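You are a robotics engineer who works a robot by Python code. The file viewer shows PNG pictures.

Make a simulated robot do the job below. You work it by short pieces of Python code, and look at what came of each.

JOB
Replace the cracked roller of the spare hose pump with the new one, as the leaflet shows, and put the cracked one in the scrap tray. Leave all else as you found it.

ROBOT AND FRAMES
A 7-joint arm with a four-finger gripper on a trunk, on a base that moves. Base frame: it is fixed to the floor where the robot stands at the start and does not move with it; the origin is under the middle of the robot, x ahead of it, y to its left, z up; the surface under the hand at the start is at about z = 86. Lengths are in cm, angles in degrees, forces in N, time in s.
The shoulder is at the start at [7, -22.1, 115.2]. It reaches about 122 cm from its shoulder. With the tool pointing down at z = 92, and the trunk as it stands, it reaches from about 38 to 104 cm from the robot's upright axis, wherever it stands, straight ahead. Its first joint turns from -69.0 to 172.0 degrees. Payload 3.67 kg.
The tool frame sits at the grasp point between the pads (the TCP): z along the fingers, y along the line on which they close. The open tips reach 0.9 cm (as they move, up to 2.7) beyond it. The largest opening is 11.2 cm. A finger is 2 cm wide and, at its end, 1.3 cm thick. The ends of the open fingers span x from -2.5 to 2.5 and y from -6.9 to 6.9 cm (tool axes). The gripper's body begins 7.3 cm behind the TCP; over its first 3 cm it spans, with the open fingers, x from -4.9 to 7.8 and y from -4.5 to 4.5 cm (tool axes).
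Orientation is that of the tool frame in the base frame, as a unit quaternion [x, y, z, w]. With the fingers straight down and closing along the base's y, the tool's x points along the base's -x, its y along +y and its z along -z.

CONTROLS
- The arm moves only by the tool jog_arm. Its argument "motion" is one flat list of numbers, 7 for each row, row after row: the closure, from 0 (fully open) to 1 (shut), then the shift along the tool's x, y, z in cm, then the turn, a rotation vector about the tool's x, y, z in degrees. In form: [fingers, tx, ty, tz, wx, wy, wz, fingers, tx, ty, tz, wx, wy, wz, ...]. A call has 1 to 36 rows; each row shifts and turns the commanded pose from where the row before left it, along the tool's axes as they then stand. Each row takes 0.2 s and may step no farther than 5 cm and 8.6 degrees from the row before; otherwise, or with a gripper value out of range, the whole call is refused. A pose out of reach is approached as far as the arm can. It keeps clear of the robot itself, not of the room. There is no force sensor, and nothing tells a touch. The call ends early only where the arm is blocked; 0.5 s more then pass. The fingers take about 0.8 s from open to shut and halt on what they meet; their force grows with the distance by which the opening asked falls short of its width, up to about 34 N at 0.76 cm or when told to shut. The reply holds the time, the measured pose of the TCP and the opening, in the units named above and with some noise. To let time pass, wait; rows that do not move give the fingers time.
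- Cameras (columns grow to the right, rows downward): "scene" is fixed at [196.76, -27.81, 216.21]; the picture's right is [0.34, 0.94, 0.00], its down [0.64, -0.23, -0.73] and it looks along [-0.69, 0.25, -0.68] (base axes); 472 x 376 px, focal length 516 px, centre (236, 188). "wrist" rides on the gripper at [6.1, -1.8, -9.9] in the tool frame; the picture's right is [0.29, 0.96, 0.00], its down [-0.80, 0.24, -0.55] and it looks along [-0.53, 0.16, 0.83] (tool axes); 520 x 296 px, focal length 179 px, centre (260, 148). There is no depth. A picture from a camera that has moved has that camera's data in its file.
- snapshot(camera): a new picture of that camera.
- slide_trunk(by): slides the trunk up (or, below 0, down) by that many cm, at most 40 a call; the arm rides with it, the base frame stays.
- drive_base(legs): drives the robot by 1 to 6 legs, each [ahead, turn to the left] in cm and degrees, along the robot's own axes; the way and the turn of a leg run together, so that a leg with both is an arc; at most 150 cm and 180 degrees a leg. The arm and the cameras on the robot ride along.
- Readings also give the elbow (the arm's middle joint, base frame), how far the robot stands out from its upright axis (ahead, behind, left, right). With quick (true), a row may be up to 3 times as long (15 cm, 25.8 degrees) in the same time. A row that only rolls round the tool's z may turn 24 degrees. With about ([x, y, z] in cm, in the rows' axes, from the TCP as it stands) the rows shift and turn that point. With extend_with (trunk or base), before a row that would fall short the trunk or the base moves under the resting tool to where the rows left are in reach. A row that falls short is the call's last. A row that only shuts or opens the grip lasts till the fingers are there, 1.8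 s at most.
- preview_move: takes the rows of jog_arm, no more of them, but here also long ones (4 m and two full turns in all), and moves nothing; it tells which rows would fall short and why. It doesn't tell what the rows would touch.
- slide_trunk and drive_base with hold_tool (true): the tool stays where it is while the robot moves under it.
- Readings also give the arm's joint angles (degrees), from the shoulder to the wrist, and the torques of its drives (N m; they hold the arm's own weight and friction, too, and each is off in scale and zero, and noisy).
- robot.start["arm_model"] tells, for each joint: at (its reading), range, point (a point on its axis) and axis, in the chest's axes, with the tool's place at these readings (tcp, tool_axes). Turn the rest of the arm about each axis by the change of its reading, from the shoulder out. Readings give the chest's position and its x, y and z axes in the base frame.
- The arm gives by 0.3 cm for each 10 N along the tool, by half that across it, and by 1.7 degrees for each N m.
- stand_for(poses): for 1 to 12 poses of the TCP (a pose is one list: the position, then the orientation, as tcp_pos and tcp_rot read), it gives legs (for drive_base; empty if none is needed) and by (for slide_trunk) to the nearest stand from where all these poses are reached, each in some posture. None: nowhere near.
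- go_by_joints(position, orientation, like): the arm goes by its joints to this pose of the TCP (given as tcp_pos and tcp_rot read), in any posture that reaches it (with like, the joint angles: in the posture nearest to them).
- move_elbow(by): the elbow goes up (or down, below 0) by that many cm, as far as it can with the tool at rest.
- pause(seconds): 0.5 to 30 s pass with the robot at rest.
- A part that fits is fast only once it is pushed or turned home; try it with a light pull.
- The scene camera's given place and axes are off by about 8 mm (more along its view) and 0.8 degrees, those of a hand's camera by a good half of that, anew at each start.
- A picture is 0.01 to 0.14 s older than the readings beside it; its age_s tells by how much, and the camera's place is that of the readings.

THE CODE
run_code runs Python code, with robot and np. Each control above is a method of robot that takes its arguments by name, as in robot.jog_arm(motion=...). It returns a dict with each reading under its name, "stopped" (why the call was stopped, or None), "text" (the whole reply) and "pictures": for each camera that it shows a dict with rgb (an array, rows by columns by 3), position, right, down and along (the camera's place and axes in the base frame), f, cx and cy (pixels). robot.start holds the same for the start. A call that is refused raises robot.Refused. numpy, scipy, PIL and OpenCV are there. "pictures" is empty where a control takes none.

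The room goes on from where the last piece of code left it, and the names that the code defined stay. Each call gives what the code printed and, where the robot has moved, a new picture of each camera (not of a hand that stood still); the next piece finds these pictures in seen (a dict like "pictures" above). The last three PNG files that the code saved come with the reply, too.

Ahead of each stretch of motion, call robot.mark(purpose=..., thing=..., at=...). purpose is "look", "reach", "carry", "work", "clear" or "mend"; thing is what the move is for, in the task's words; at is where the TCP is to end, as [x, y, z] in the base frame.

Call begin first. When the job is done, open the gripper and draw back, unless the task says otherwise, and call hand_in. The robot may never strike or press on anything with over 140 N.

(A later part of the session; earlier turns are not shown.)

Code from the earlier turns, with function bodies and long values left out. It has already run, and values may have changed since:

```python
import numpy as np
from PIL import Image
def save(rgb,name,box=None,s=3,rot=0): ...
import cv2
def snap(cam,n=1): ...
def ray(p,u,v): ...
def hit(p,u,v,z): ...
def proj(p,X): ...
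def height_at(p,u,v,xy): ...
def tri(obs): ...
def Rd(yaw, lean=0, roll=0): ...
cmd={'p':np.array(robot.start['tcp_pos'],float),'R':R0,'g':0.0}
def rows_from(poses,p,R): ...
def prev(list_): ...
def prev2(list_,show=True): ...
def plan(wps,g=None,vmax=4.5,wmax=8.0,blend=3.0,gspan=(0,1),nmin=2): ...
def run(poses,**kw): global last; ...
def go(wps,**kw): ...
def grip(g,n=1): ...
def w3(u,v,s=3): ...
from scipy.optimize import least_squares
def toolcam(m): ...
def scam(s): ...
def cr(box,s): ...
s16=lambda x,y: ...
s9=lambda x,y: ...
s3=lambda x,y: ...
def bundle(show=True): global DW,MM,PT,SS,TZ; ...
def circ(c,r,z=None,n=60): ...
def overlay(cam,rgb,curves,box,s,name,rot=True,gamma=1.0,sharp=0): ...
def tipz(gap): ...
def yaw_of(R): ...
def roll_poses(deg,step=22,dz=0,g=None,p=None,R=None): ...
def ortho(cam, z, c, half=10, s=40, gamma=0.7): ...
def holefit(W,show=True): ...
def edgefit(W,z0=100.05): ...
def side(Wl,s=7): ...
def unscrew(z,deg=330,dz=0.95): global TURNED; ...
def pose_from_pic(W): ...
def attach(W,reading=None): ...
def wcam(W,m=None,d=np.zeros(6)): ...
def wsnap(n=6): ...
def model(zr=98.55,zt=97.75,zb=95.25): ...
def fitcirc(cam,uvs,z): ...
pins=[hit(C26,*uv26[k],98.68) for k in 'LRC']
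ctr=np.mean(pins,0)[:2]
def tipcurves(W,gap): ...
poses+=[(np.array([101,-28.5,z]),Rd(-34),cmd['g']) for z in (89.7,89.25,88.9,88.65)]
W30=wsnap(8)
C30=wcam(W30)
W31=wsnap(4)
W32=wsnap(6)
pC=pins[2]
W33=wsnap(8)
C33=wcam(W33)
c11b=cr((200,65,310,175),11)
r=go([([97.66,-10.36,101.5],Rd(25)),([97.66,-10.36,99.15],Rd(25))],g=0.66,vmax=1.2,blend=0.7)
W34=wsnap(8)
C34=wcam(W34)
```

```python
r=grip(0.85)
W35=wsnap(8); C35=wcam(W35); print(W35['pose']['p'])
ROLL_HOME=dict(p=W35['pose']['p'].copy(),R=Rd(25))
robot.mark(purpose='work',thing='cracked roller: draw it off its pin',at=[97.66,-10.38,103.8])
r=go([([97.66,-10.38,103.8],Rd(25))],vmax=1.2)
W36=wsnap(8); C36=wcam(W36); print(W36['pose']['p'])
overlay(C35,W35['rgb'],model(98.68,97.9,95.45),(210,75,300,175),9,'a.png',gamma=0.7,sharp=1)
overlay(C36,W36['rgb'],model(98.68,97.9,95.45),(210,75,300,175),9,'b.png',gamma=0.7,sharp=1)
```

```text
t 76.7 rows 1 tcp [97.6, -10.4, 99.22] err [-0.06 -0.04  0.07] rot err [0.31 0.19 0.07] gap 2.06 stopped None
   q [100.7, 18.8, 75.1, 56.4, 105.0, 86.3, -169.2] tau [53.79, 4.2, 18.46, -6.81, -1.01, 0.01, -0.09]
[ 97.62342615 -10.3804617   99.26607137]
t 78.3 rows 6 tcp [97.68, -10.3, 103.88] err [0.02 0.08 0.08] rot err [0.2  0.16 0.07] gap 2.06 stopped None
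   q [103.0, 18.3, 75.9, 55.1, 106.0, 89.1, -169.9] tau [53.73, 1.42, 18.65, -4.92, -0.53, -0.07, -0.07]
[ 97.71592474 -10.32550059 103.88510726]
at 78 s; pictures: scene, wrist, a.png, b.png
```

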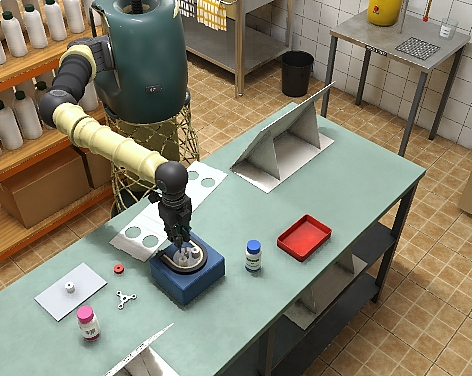

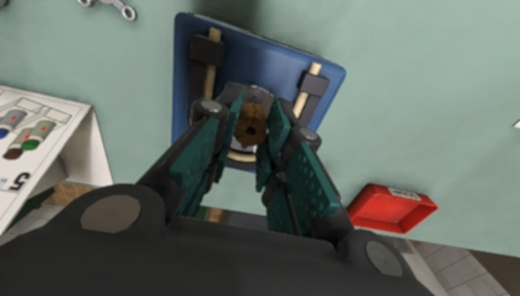

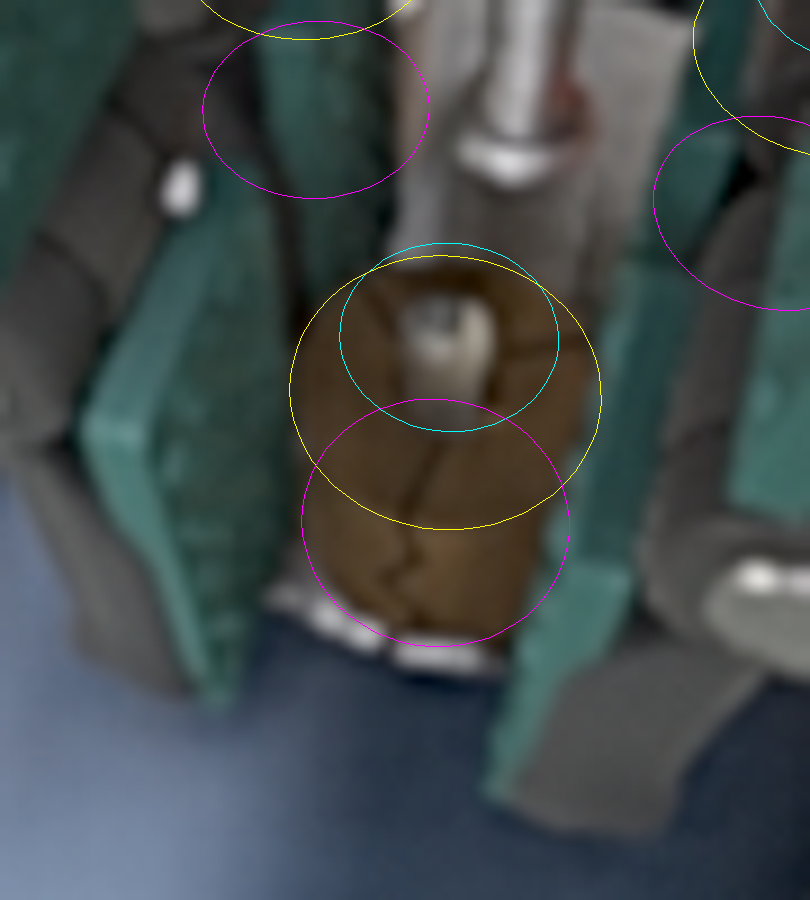

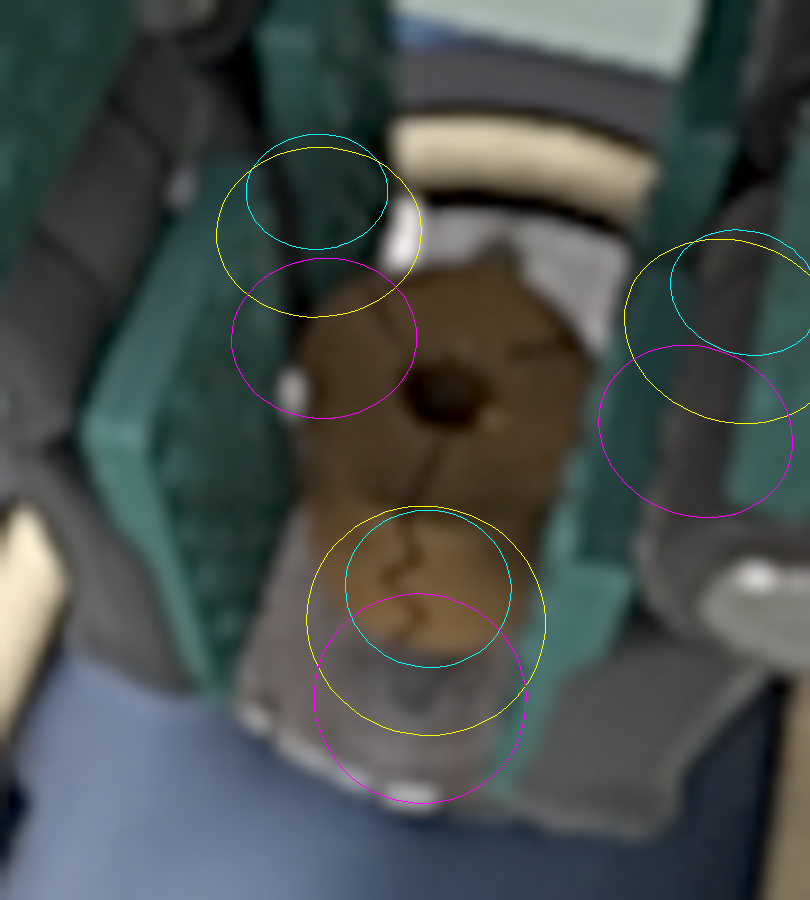

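```python
tp=np.array([98.4,28.7,90.3])
t=prev2([([97.66,-10.36,105],Rd(25)),(tp+[0,0,12],Rd(25,14)),(tp,Rd(25,14))])
if t.startswith('every'):
    robot.mark(purpose='carry',thing='cracked roller: into the scrap tray',at=tp.tolist())
    r=go([([97.3,-7,105.5],Rd(24,1)),([96.5,12,105],Rd(24,9)),(tp+[-0.5,-1,11],Rd(25,14)),(tp+[0,0,1.2],Rd(25,14))],blend=4)
    W37=wsnap(6); C37=wcam(W37); print(W37['pose']['p'])
    tr=np.array([PT[k] for k in ('trayA','trayB','trayC','trayD','trayA')])
    overlay(C37,W37['rgb'],[(tr,'cyan'),(tr*[1,1,0]+[0,0,86.3],'yellow')],(100,0,420,240),4,'a.png',gamma=0.8)
```

```text
every row is in reach
t 81.4 rows 13 tcp [98.27, 28.92, 91.27] err [-0.13  0.22 -0.23] rot err [0.04 0.12 0.03] gap 2.06 stopped None
   q [91.5, -18.0, 76.5, 24.4, 99.3, 72.2, -162.5] tau [52.5, 2.68, 11.72, -5.17, -0.61, -0.38, -0.07]
[98.33554036 28.94053862 91.27444135]
at 81 s; pictures: scene, wrist, a.png
```

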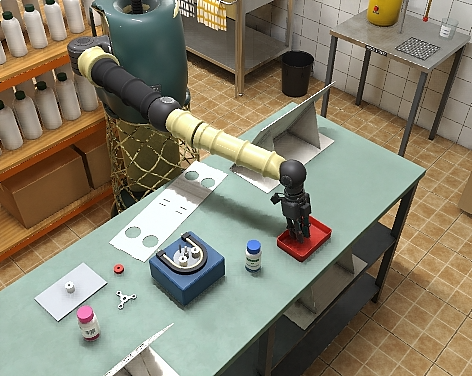

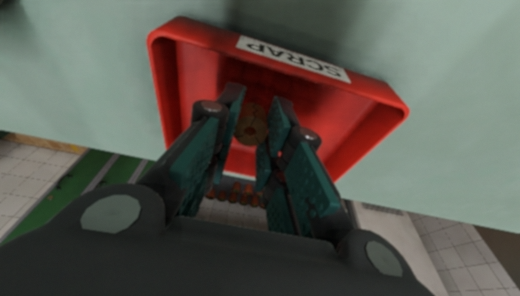

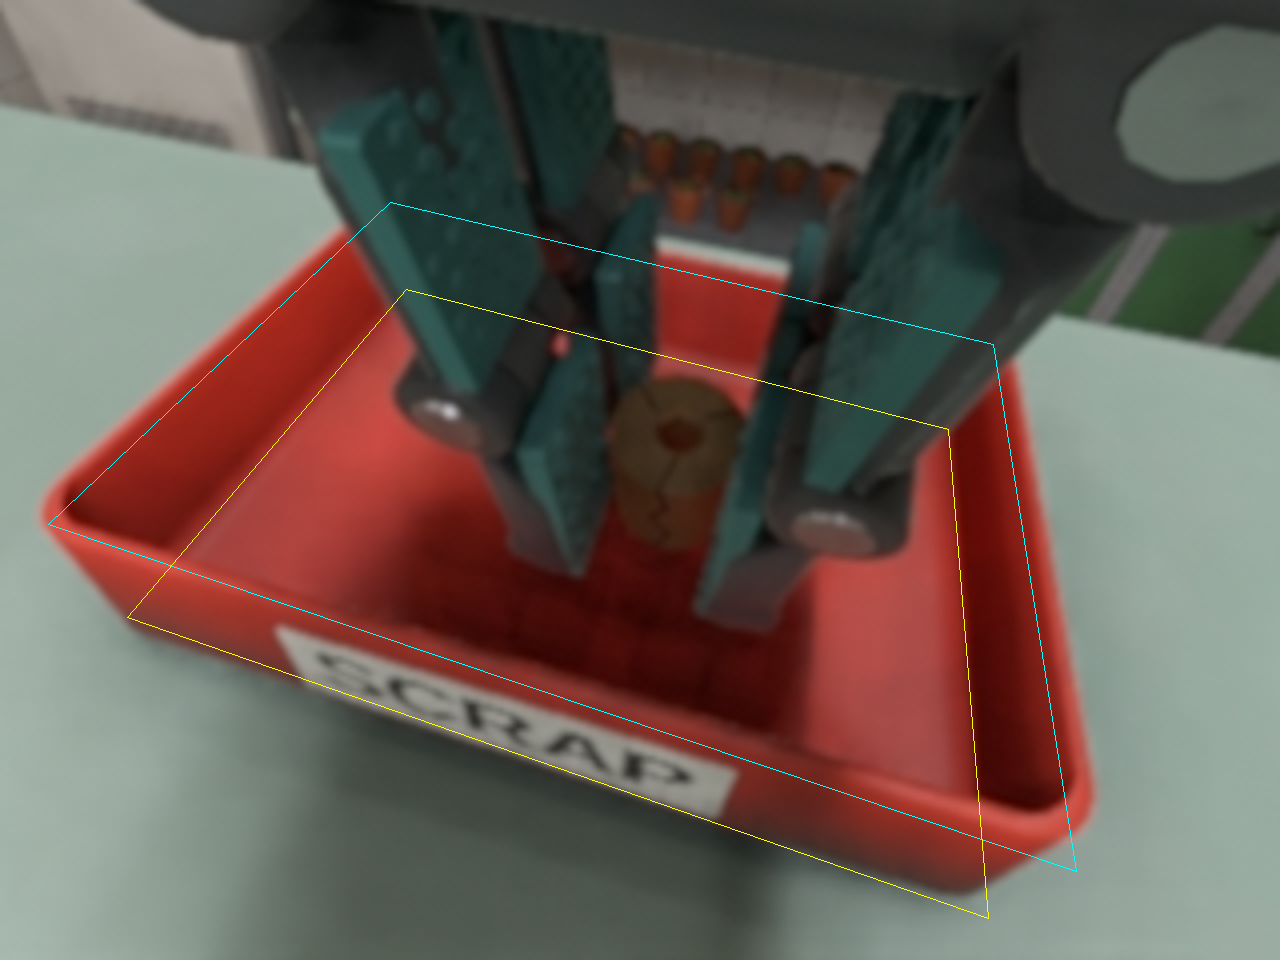

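```python
r=run([(tp+[0,0,0.6],cmd['R'],0.85),(tp+[0,0,0.15],cmd['R'],0.85),(tp,cmd['R'],0.85)])
robot.mark(purpose='clear',thing='cracked roller',at=(tp+[0,0,10]).tolist())
r=grip(0.62)
W38=wsnap(4); save(W38['rgb'],'b.png',box=(150,30,370,220),s=4,rot=180)
robot.mark(purpose='reach',thing='new roller',at=[93.9,-44.0,90.4])
r=go([(tp+[-1.2,-0.8,11],Rd(24,13)),([94.5,12,105.5],Rd(20,8)),([93.5,-12,106],Rd(10,0)),([93.9,-40,103],Rd(0)),([93.9,-44.0,94.5],Rd(0))],blend=4)
W39=wsnap(8); C39=wcam(W39); print(W39['pose']['p'])
nr=PT['newtop']
overlay(C39,W39['rgb'],[(circ(nr,1.2,89.0),'yellow'),(circ(nr,0.35,89.0),'cyan'),(circ(nr,1.2,86.5),'magenta')]+tipcurves(W39,r['finger_gap']),(200,60,310,170),10,'a.png',gamma=1,sharp=1)
```

```text
t 82.2 rows 3 tcp [98.45, 28.77, 90.3] err [0.05 0.07 0.  ] rot err [0.18 0.04 0.04] gap 2.06 stopped None
   q [90.9, -18.0, 76.3, 24.1, 99.1, 71.7, -162.7] tau [50.39, 2.57, 11.66, -5.01, -0.77, -0.06, 0.05]
t 83.6 rows 1 tcp [98.37, 28.69, 90.29] err [-0.03 -0.01 -0.01] rot err [0.18 0.04 0.04] gap 4.22 stopped None
   q [91.0, -17.6, 76.3, 25.1, 99.0, 71.5, -162.1] tau [52.16, 2.33, 11.92, -5.36, -0.61, -0.57, -0.17]
t 88.6 rows 22 tcp [93.84, -43.96, 94.16] err [-0.06  0.04 -0.34] rot err [ 0.   -0.11  0.11] gap 4.22 stopped None
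   q [100.8, 42.6, 70.3, 62.2, 102.8, 82.8, -162.7] tau [48.49, -2.89, 19.53, -4.88, -0.55, 0.0, -0.03]
[ 93.84817163 -43.9630136   94.20050475]
at 89 s; pictures: scene, wrist, b.png, a.png
```

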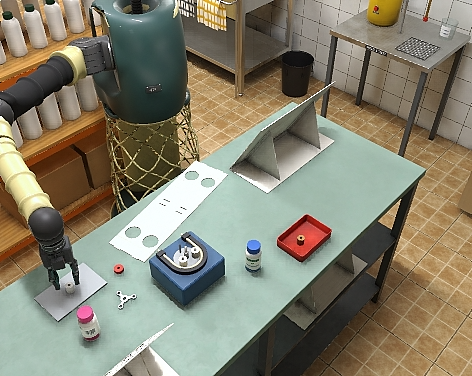

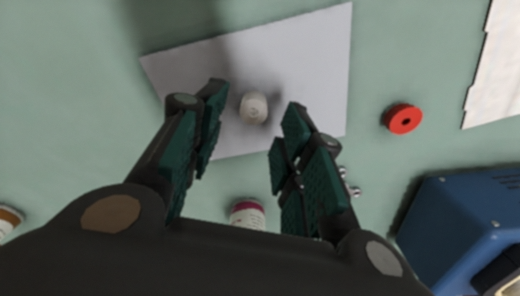

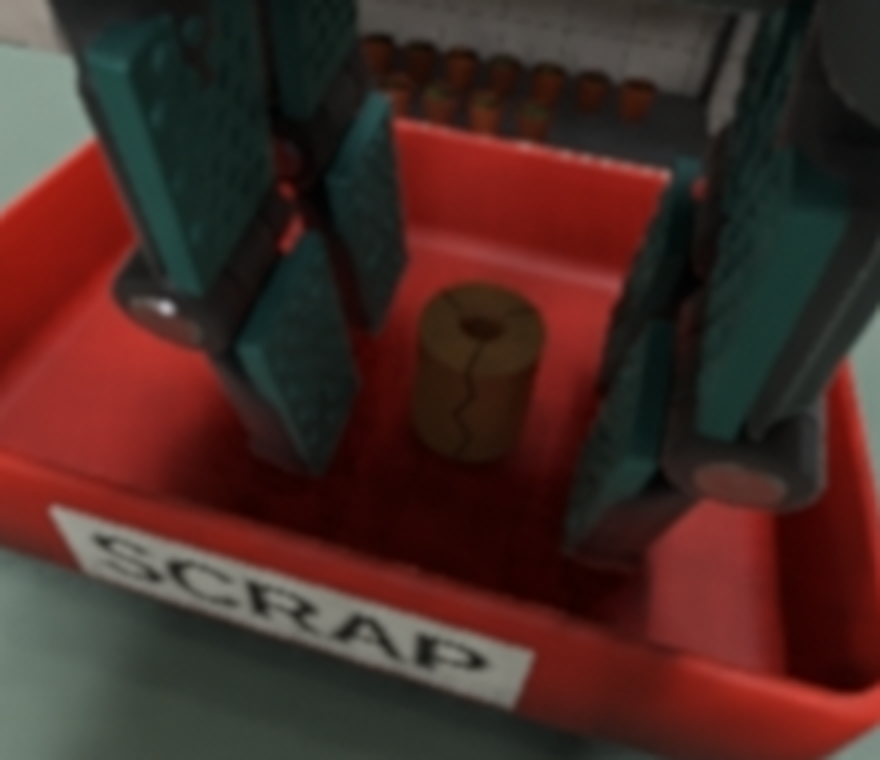

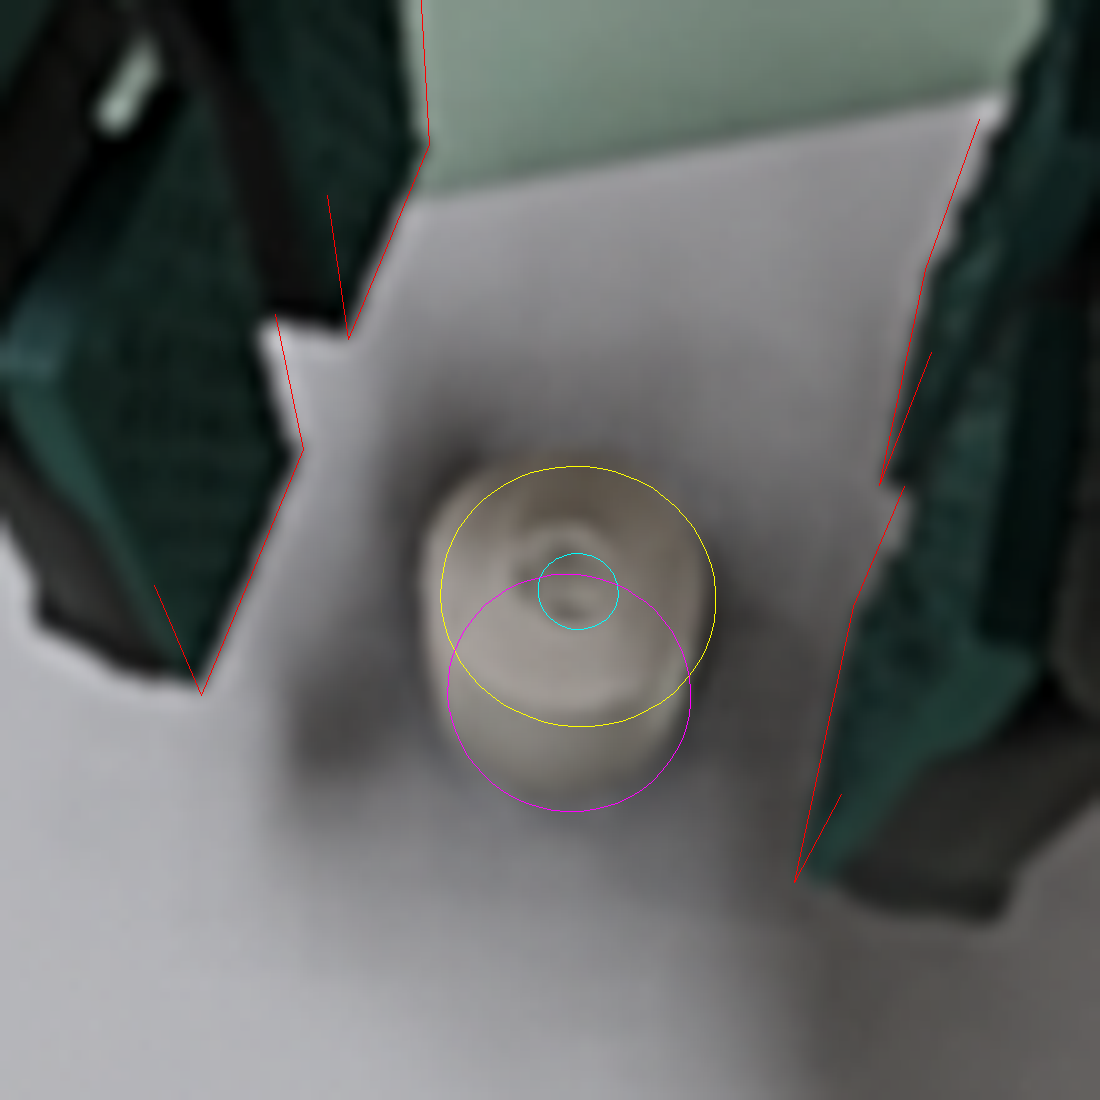

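```python
q=hit(C39,*cr((200,60,310,170),10)(562,574),89.0); print(q)
r=go([([q[0],q[1],92.5],Rd(0)),([q[0],q[1],90.4],Rd(0))],g=0.68,vmax=1.3,blend=0.7)
r=grip(0.88)
W40=wsnap(8); C40=wcam(W40); print(W40['pose']['p'])
def inhand(W,c,rads):
    P_=W['pose']; out=[]
    for (z,rad,col) in rads:
        t=np.linspace(0,2*np.pi,60); out.append((P_['p']+P_['R'].apply(np.c_[c[0]+rad*np.cos(t),c[1]+rad*np.sin(t),np.full(60,z)]),col))
    return out
RR_=[(1.37,1.2,'yellow'),(1.37,0.35,'cyan'),(3.85,1.2,'magenta')]
overlay(C40,W40['rgb'],inhand(W40,(0,0),RR_),(220,90,285,160),14,'a.png',gamma=0.8,sharp=1)
overlay(C36,W36['rgb'],inhand(W36,(0,0),RR_),(220,90,285,160),14,'b.png',gamma=0.6,sharp=1)
```

```text
[ 94.01212645 -43.78018688  89.        ]
t 90.3 rows 6 tcp [94.05, -43.91, 90.27] err [ 0.04 -0.13 -0.13] rot err [0.11 0.11 0.11] gap 3.56 stopped None
   q [98.2, 42.0, 69.8, 61.3, 102.6, 80.3, -162.9] tau [49.53, -1.95, 19.58, -4.62, -0.45, -0.23, -0.12]
t 90.8 rows 1 tcp [93.96, -43.91, 90.29] err [-0.05 -0.13 -0.11] rot err [0.11 0.11 0.11] gap 2.18 stopped None
   q [98.3, 42.1, 69.8, 61.4, 102.6, 80.3, -162.9] tau [48.42, -0.85, 19.69, -3.66, -0.48, 0.13, -0.19]
[ 94.01117737 -43.88653176  90.29286072]
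at 91 s; pictures: scene, wrist, a.png, b.png
```

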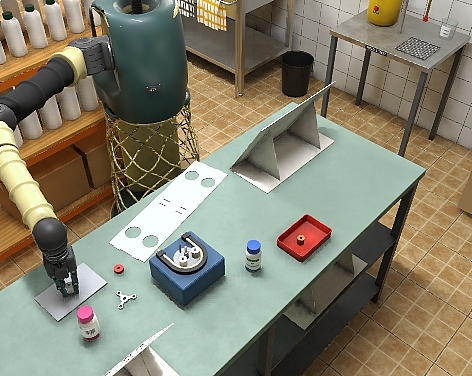

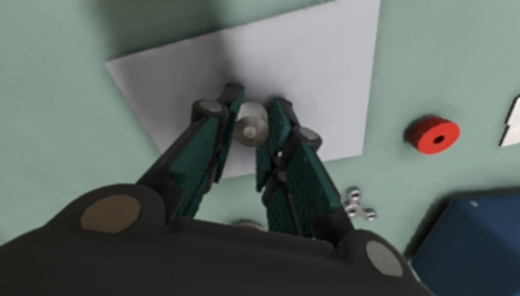

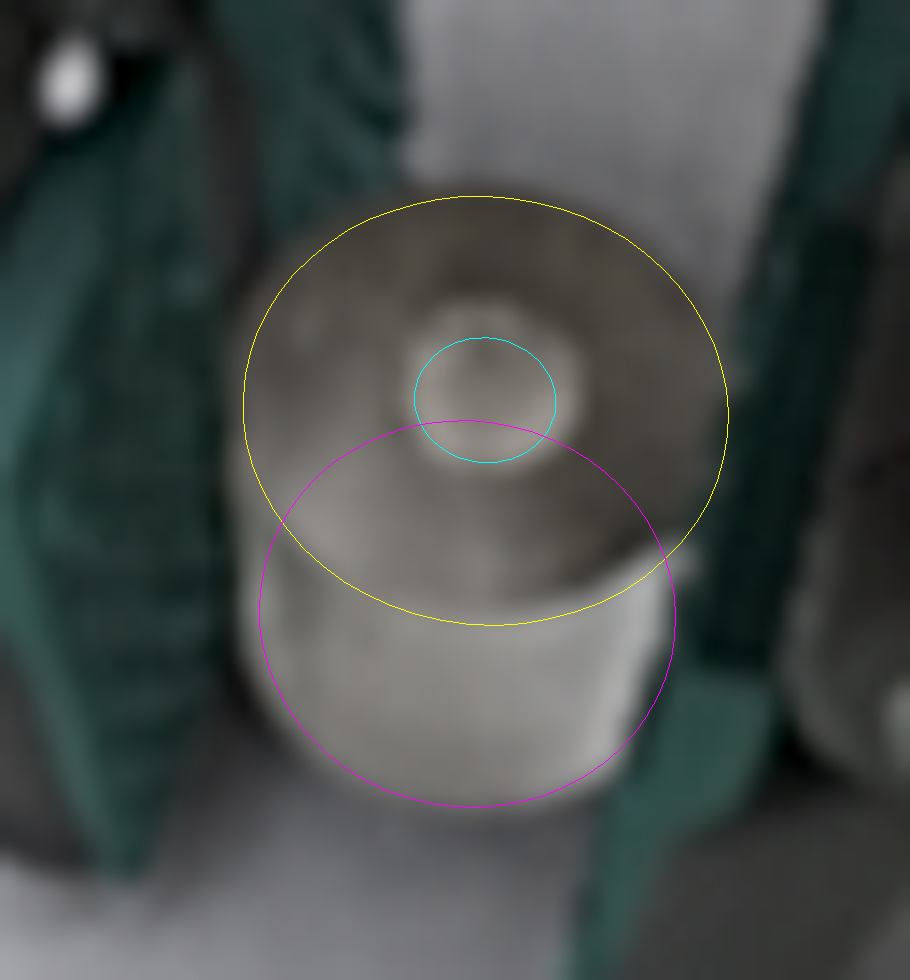

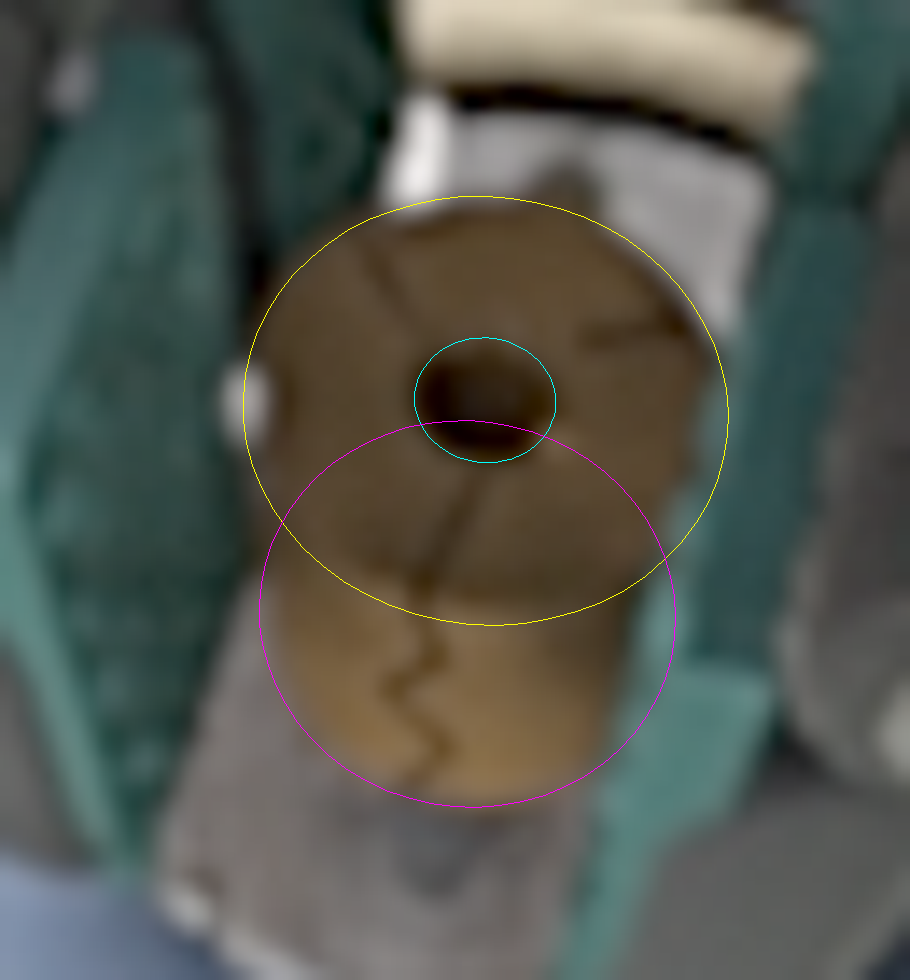

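```python
robot.mark(purpose='carry',thing='new roller: onto the free pin',at=[97.66,-10.38,99.2])
r=go([([94,-43.8,102],Rd(0)),([96.5,-20,105],Rd(15)),([97.66,-10.38,105],Rd(25)),([97.66,-10.38,103.3],Rd(25))],blend=2.5,vmax=4.0)
W41=wsnap(8); C41=wcam(W41); print(W41['pose']['p'])
def align(Wa,Wb,z=95.8,c=None,mask_r=None,dbg=None):
    """shift (base x,y, cm) and turn of the pump as seen in Wb against Wa, in ortho views"""
    c=ctr if c is None else c; s=20; half=12
    outs=[];masks=[]
    for W in (Wa,Wb):
        cam=wcam(W); a=ortho(cam,z,c,half,s,gamma=0.6).astype(np.float32)
        m=np.ones((296,520,3),np.float32)*255
        cv2.fillPoly(m,[np.array(W.get('hide',HIDE),np.int32)],(0,0,0)); m[:3]=0
        cam2=dict(cam); cam2['rgb']=m; mk=ortho(cam2,z,c,half,s,gamma=1)[...,0]>250
        g=(np.arange(2*half*s)+.5)/s-half; X=-g[:,None]+0*g[None,:]; Y=-g[None,:]+0*g[:,None]
        u=X*np.cos(np.radians(26))+Y*np.sin(np.radians(26)); v=-X*np.sin(np.radians(26))+Y*np.cos(np.radians(26))
        mk&=(np.abs(u)<9.5)&(np.abs(v)<9.5)
        l=np.log(a.mean(2)+10); l=cv2.GaussianBlur(l,(0,0),1.5)-cv2.GaussianBlur(l,(0,0),7)
        outs.append(l); masks.append(cv2.erode(mk.astype(np.uint8),np.ones((9,9),np.uint8)))
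    mk=masks[0]&masks[1]; yy,xx=np.nonzero(mk); yy=yy[::3];xx=xx[::3]
    from scipy.ndimage import map_coordinates
    def res(p):
        th=np.radians(p[2]); X=-(yy+.5)/s+half; Y=-(xx+.5)/s+half
        X2=X*np.cos(th)-Y*np.sin(th)+p[0]; Y2=X*np.sin(th)+Y*np.cos(th)+p[1]
        X2=X2*(1+p[3]/100);Y2=Y2*(1+p[3]/100)
        return np.r_[map_coordinates(outs[1],[(half-X2)*s-.5,(half-Y2)*s-.5],order=1)-outs[0][yy,xx],p[3]*0.3]
    o=least_squares(res,np.zeros(4)+1e-3,loss='soft_l1',f_scale=0.03,diff_step=None,x_scale=[.1,.1,1,1])
    if dbg: Image.fromarray(np.clip(np.hstack([outs[0]*mk,outs[1]*mk])*500+128,0,255).astype(np.uint8)).save(dbg)
    return o.x.round(3),np.sqrt(np.mean(o.fun**2)).round(4)
HIDE=[(0,205),(135,180),(185,120),(188,95),(215,92),(225,78),(250,78),(252,95),(268,95),(272,90),(298,92),(305,120),(328,128),(325,160),(360,215),(520,270),(520,296),(0,296)]
print('35 vs 36',align(W35,W36)); print('36 vs 41',align(W36,W41,dbg='c.png')); print('35 vs 41',align(W35,W41))
overlay(C41,W41['rgb'],inhand(W41,(0,0),RR_)+[(circ(pins[2],0.3,95.45),'red'),(circ(pins[2],0.3,98.4),'red'),(circ(ctr,4.0,95.45),'lime')],(220,80,285,160),13,'a.png',gamma=0.8,sharp=1)
overlay(C36,W36['rgb'],inhand(W36,(0,0),RR_)+[(circ(pins[2],0.3,95.45),'red'),(circ(pins[2],0.3,98.4),'red'),(circ(ctr,4.0,95.45),'lime')],(220,80,285,160),13,'b.png',gamma=0.8,sharp=1)
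```

```text
t 94.1 rows 14 tcp [97.64, -10.09, 103.29] err [-0.02  0.29 -0.01] rot err [ 0.06  0.25 -0.18] gap 2.18 stopped None
   q [103.2, 18.1, 74.8, 55.2, 106.7, 88.4, -169.7] tau [52.8, 1.26, 19.91, -5.1, -0.44, 0.13, 0.09]
[ 97.6264784  -10.15251495 103.33600346]
35 vs 36 (array([0.157, 0.114, 0.018, 1.423]), np.float64(0.04))
36 vs 41 (array([-0.054,  0.004, -0.026,  0.006]), np.float64(0.018))
35 vs 41 (array([ 0.077,  0.093, -0.004,  1.126]), np.float64(0.0379))
at 94 s; pictures: scene, wrist, c.png, a.png, b.png
```

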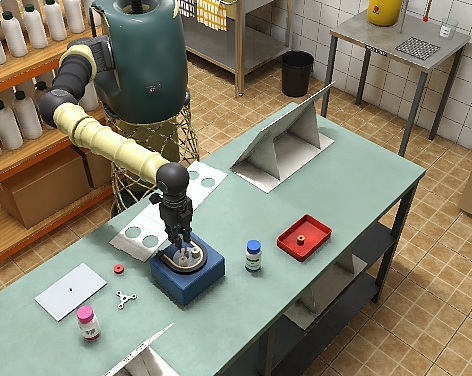

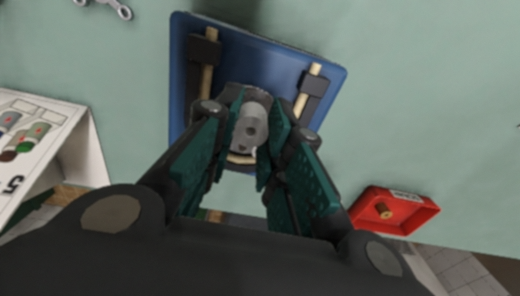

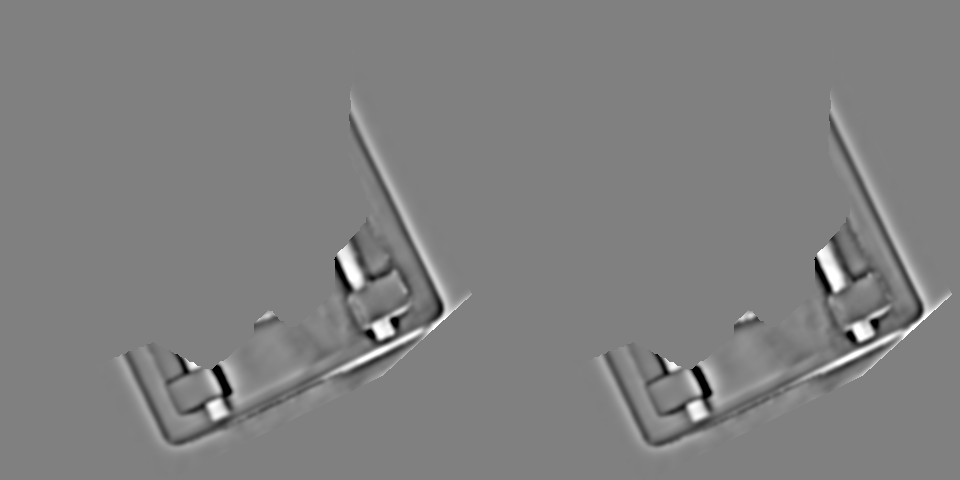

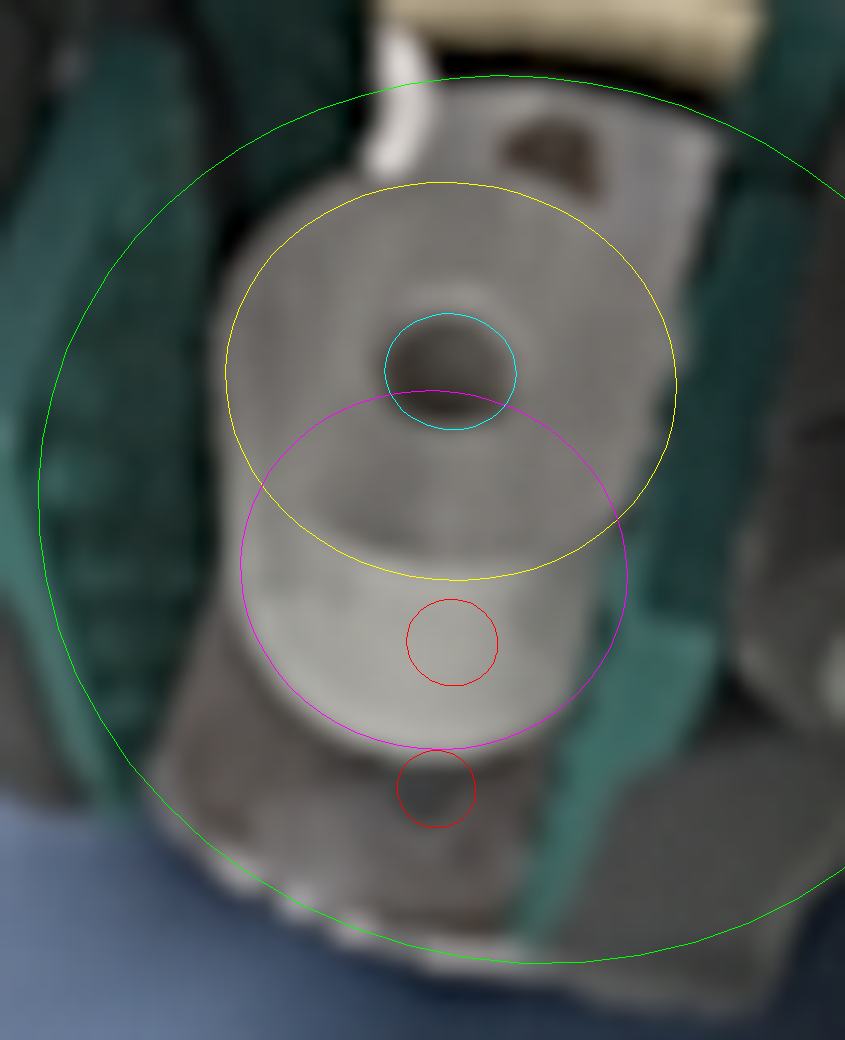

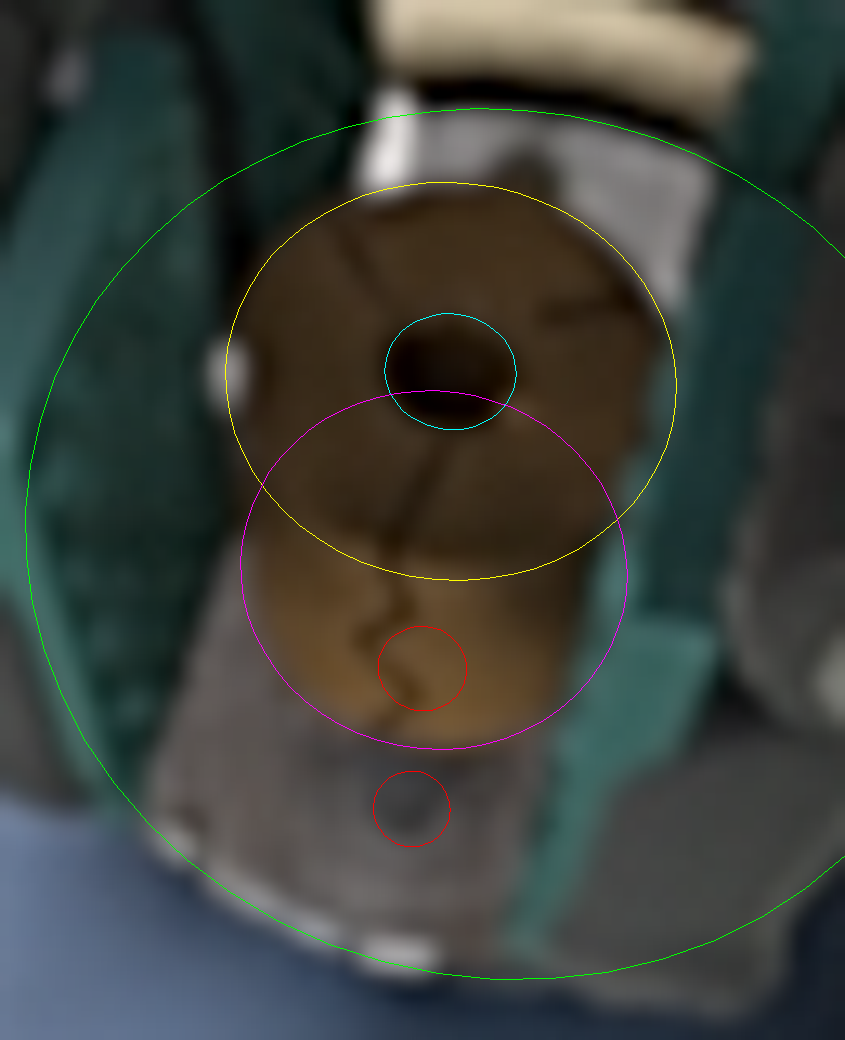

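```python
r=run([(np.array([97.66,-10.40,z]),Rd(25),cmd['g']) for z in (102.95,102.6,102.25,101.9,101.55)])
W42=wsnap(8); C42=wcam(W42); print(W42['pose']['p'],align(W41,W42))
overlay(C42,W42['rgb'],inhand(W42,(0,0),RR_)+[(circ(ctr,4.0,95.45),'lime')],(220,80,285,160),11,'a.png',gamma=0.8,sharp=1)
```

```text
t 95.4 rows 5 tcp [97.73, -10.36, 101.45] err [ 0.07  0.04 -0.1 ] rot err [ 0.17  0.27 -0.18] gap 2.18 stopped None
   q [102.3, 18.3, 74.5, 55.5, 106.3, 87.4, -169.6] tau [53.89, 2.85, 19.4, -5.37, -0.7, 0.1, -0.1]
[ 97.73722332 -10.34669052 101.51356127] (array([-0.012, -0.118,  0.093, -0.739]), np.float64(0.0209))
at 95 s; pictures: scene, wrist, a.png
```

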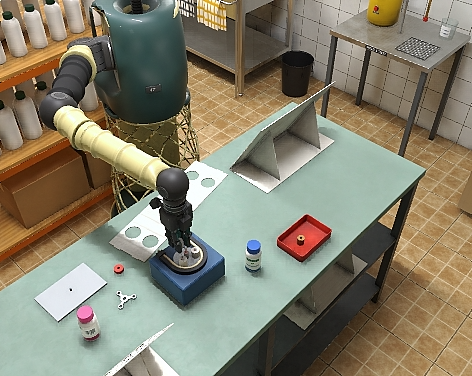

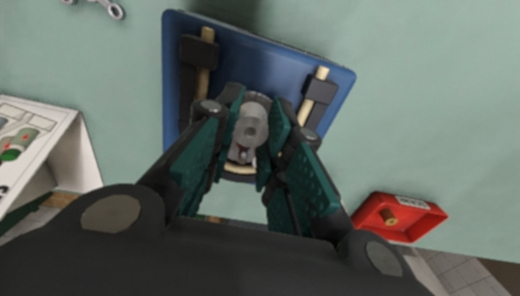

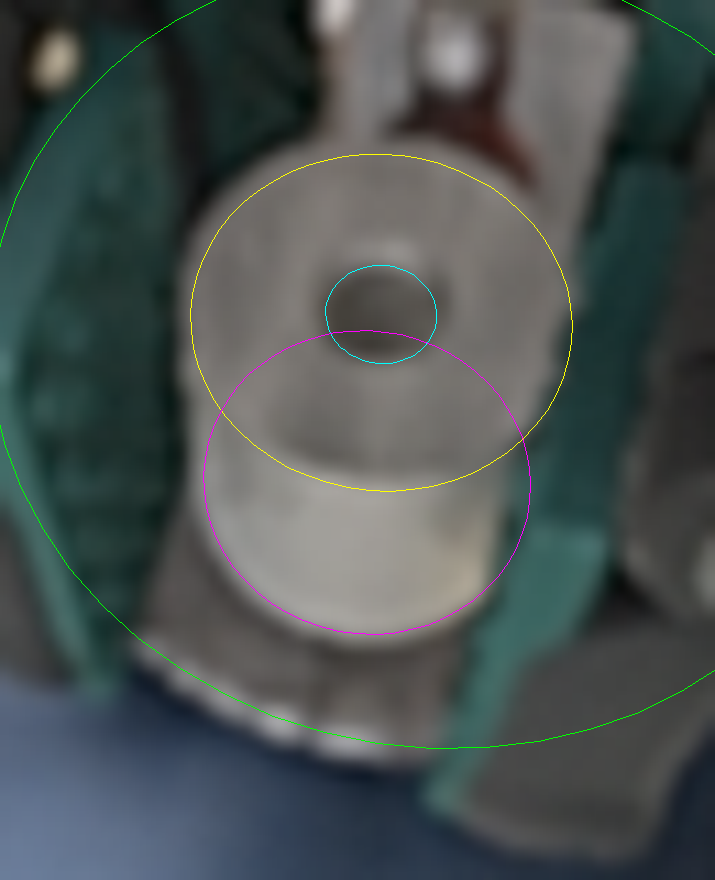

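```python
r=run([(np.array([97.66,-10.40,z]),Rd(25),cmd['g']) for z in (101.0,100.3,99.7,99.25,98.9,98.8)])
W43=wsnap(8); C43=wcam(W43); print(W43['pose']['p'],align(W35,W43))
overlay(C43,W43['rgb'],inhand(W43,(0,0),RR_)+[(circ(ctr,4.0,95.45),'lime')],(220,80,285,160),11,'a.png',gamma=0.8,sharp=1)
```

```text
t 96.8 rows 6 tcp [97.69, -10.19, 98.89] err [0.03 0.21 0.09] rot err [ 0.2   0.16 -0.18] gap 2.18 stopped None
   q [100.9, 18.6, 74.1, 56.4, 105.6, 85.6, -169.1] tau [52.12, 5.74, 17.89, -6.03, -0.71, 1.05, -0.02]
[ 97.67492857 -10.2712364   98.91484282] (array([-0.032,  0.022,  0.095, -0.516]), np.float64(0.0148))
at 97 s; pictures: scene, wrist, a.png
```

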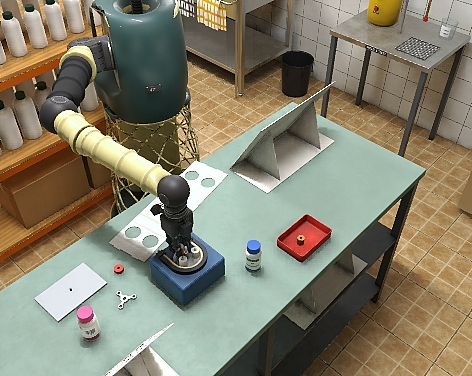

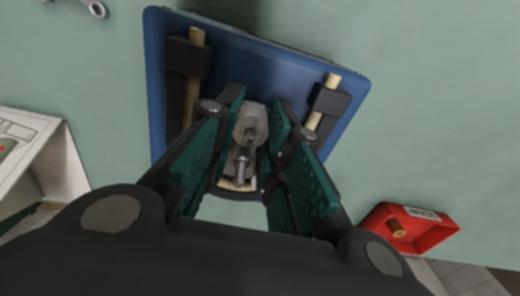

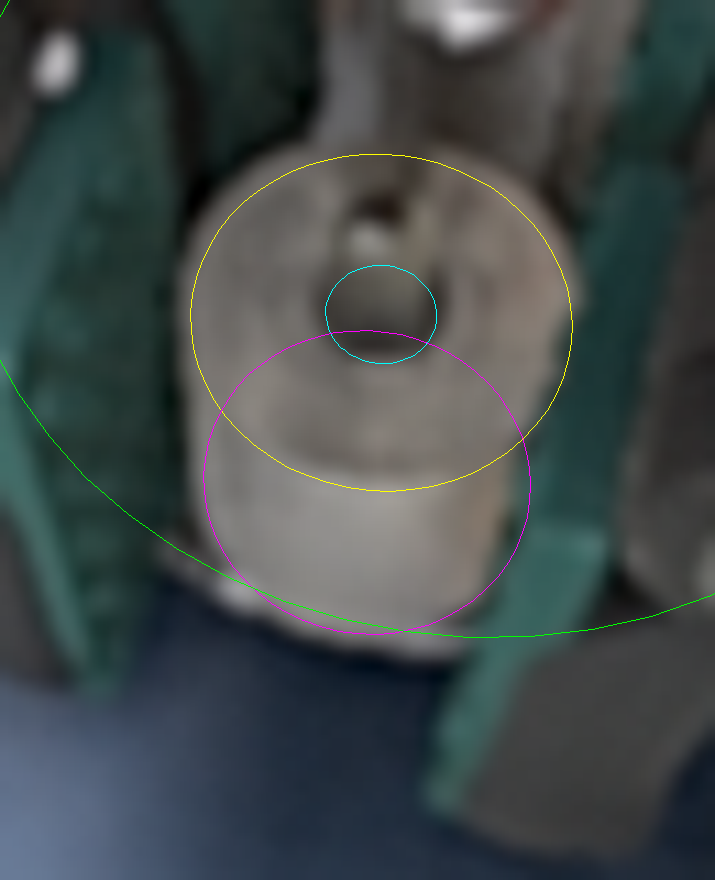

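```python
robot.mark(purpose='work',thing='new roller: press it home',at=[97.66,-10.35,98.8])
r=run([(np.array([97.66,-10.35,98.45]),Rd(25),cmd['g'])]*2)
W44=wsnap(4); print(W44['pose']['p'])
robot.mark(purpose='clear',thing='new roller',at=[97.66,-10.35,103.5])
r=run([(np.array([97.66,-10.35,98.9]),Rd(25),cmd['g']),(np.array([97.66,-10.35,98.95]),Rd(25),0.64)]+[(np.array([97.66,-10.35,z]),Rd(25),g) for z,g in ((99.8,0.64),(101.4,0.63),(102.8,0.56),(103.5,0.5))])
W45=wsnap(8); C45=wcam(W45); print(W45['pose']['p'])
overlay(C45,W45['rgb'],model(98.68,97.9,95.45),(200,65,310,175),11,'a.png',gamma=0.8,sharp=1)
overlay(C45,W45['rgb'],[],(200,65,310,175),11,'b.png',gamma=0.8,sharp=1)
```

```text
t 97.3 rows 2 tcp [97.7, -10.19, 98.85] err [0.04 0.16 0.4 ] rot err [ 0.09  0.14 -0.18] gap 2.18 stopped None
   q [100.8, 18.6, 74.1, 56.2, 105.6, 85.6, -169.2] tau [48.73, 3.31, 15.77, -5.45, -0.79, 0.91, -0.17]
[ 97.68242067 -10.27349619  98.87507945]
t 99.1 rows 6 tcp [97.59, -10.45, 103.45] err [-0.07 -0.1  -0.05] rot err [ 0.2   0.16 -0.18] gap 5.59 stopped None
   q [103.3, 18.4, 75.0, 55.3, 106.6, 88.5, -169.8] tau [53.08, 0.68, 18.35, -5.19, -0.52, 0.08, -0.03]
[ 97.62807273 -10.5027055  103.45741235]
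at 99 s; pictures: scene, wrist, a.png, b.png
```

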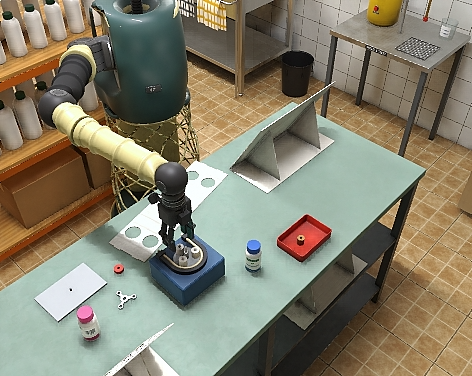

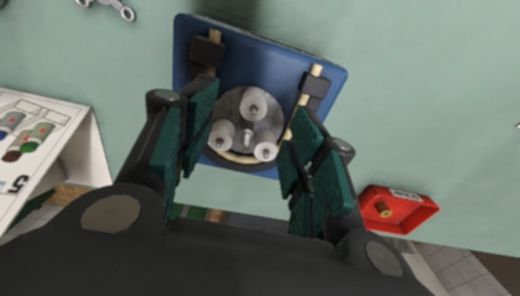

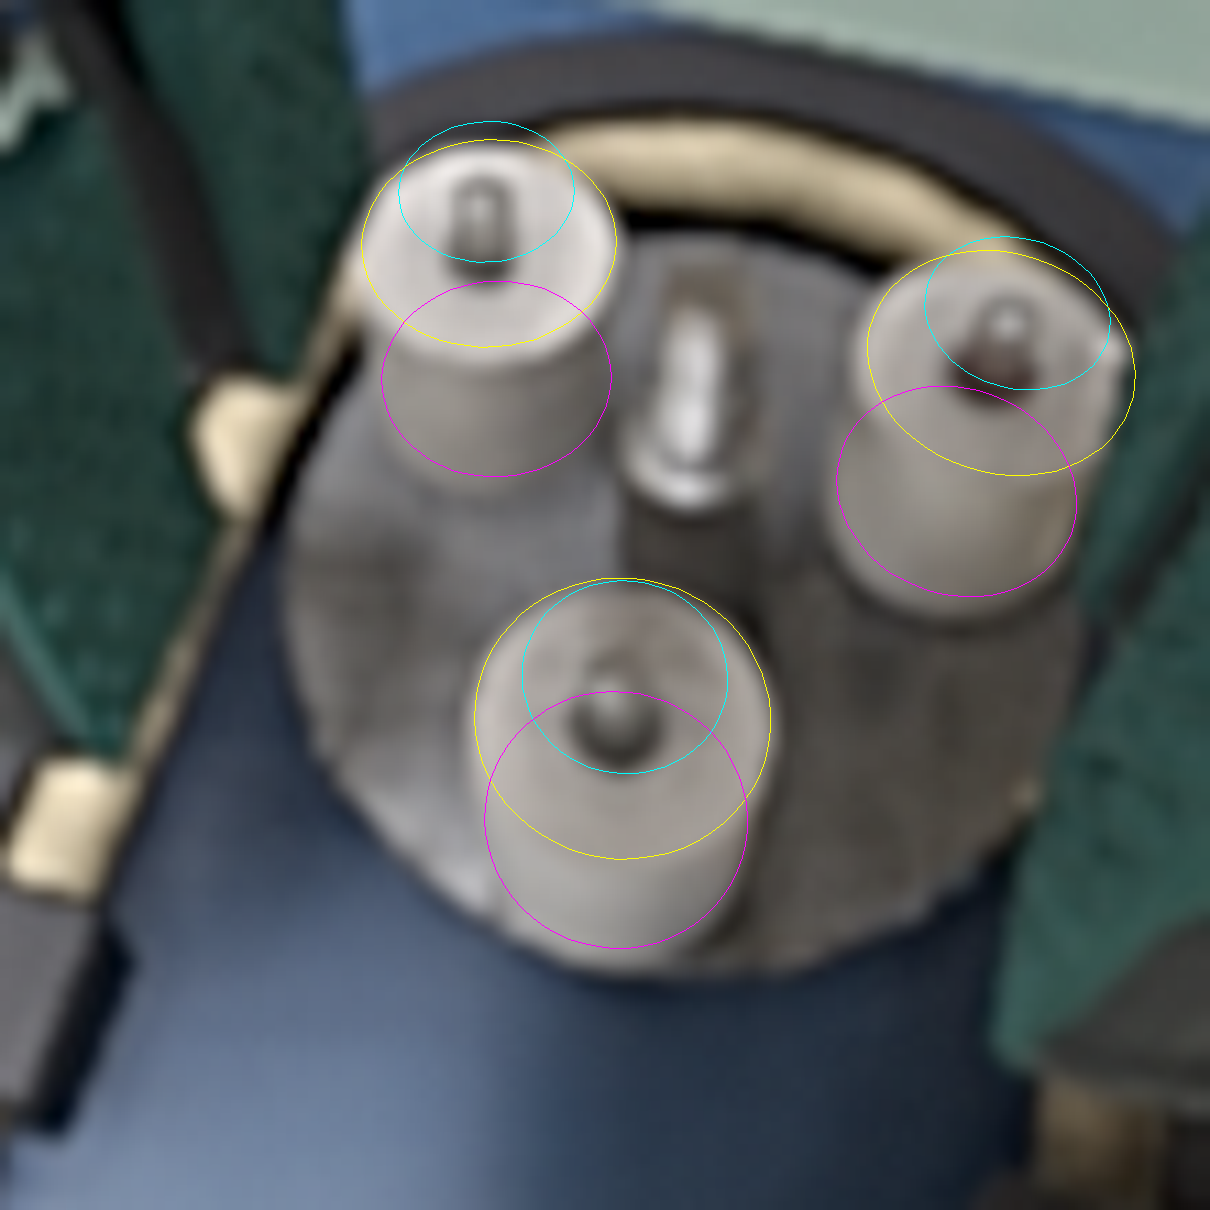

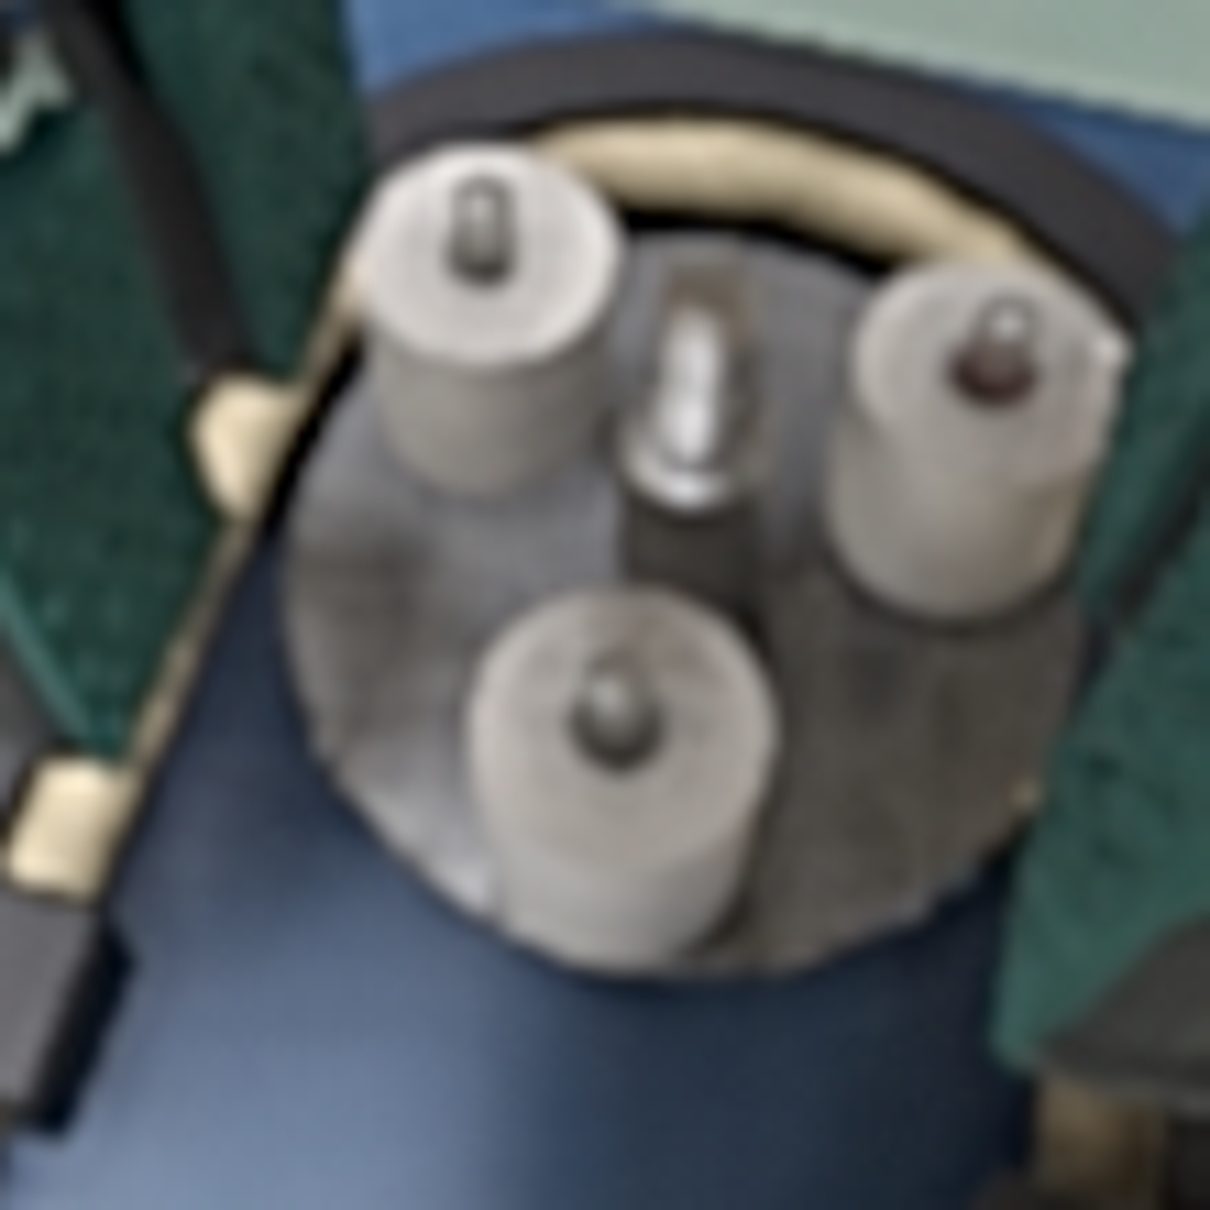

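```python
sp=np.array([100.9,-28.48,88.6])
robot.mark(purpose='reach',thing='spider',at=sp.tolist())
poses=plan([([98.5,-15,104],Rd(12)),([sp[0],sp[1],101],Rd(-30)),([sp[0],sp[1],90.6],Rd(-34))],g=0.33,gspan=(0,0.6),blend=3,vmax=4.2)
poses+=[(np.array([sp[0],sp[1],z]),Rd(-34),0.33) for z in (89.7,89.0,88.6)]
r=run(poses)
W46=wsnap(8); C46=wcam(W46); print(W46['pose']['p'])
def both(Wl,box,s,name,gamma=0.7,curves=None):
    ims=[]
    for W in Wl:
        overlay(wcam(W),W['rgb'],curves(W) if curves else [],box,s,name,gamma=gamma,sharp=1); ims.append(np.array(Image.open(name)))
    Image.fromarray(np.hstack(ims)).save(name)
def spider_model(W,z=1.9,off=(0,0)):
    out=[]
    for c in ((0,2.425),(0,-2.425),(-4.2,0)): out+=inhand(W,(c[0]+off[0],c[1]+off[1]),[(z,0.8,'cyan')])
    return out+inhand(W,(-1.4+off[0],off[1]),[(z,1.2,'cyan')])
both([W31,W46],(200,95,305,185),8,'a.png',curves=spider_model)
```

```text
t 102.4 rows 15 tcp [100.96, -28.53, 88.34] err [ 0.06 -0.05 -0.26] rot err [ 0.03  0.11 -0.19] gap 7.48 stopped None
   q [95.3, 25.6, 69.1, 48.2, 106.1, 79.6, -125.6] tau [55.3, 1.56, 16.78, -6.31, -0.49, -0.06, -0.08]
[100.90889452 -28.537209    88.43959028]
at 102 s; pictures: scene, wrist, a.png
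```

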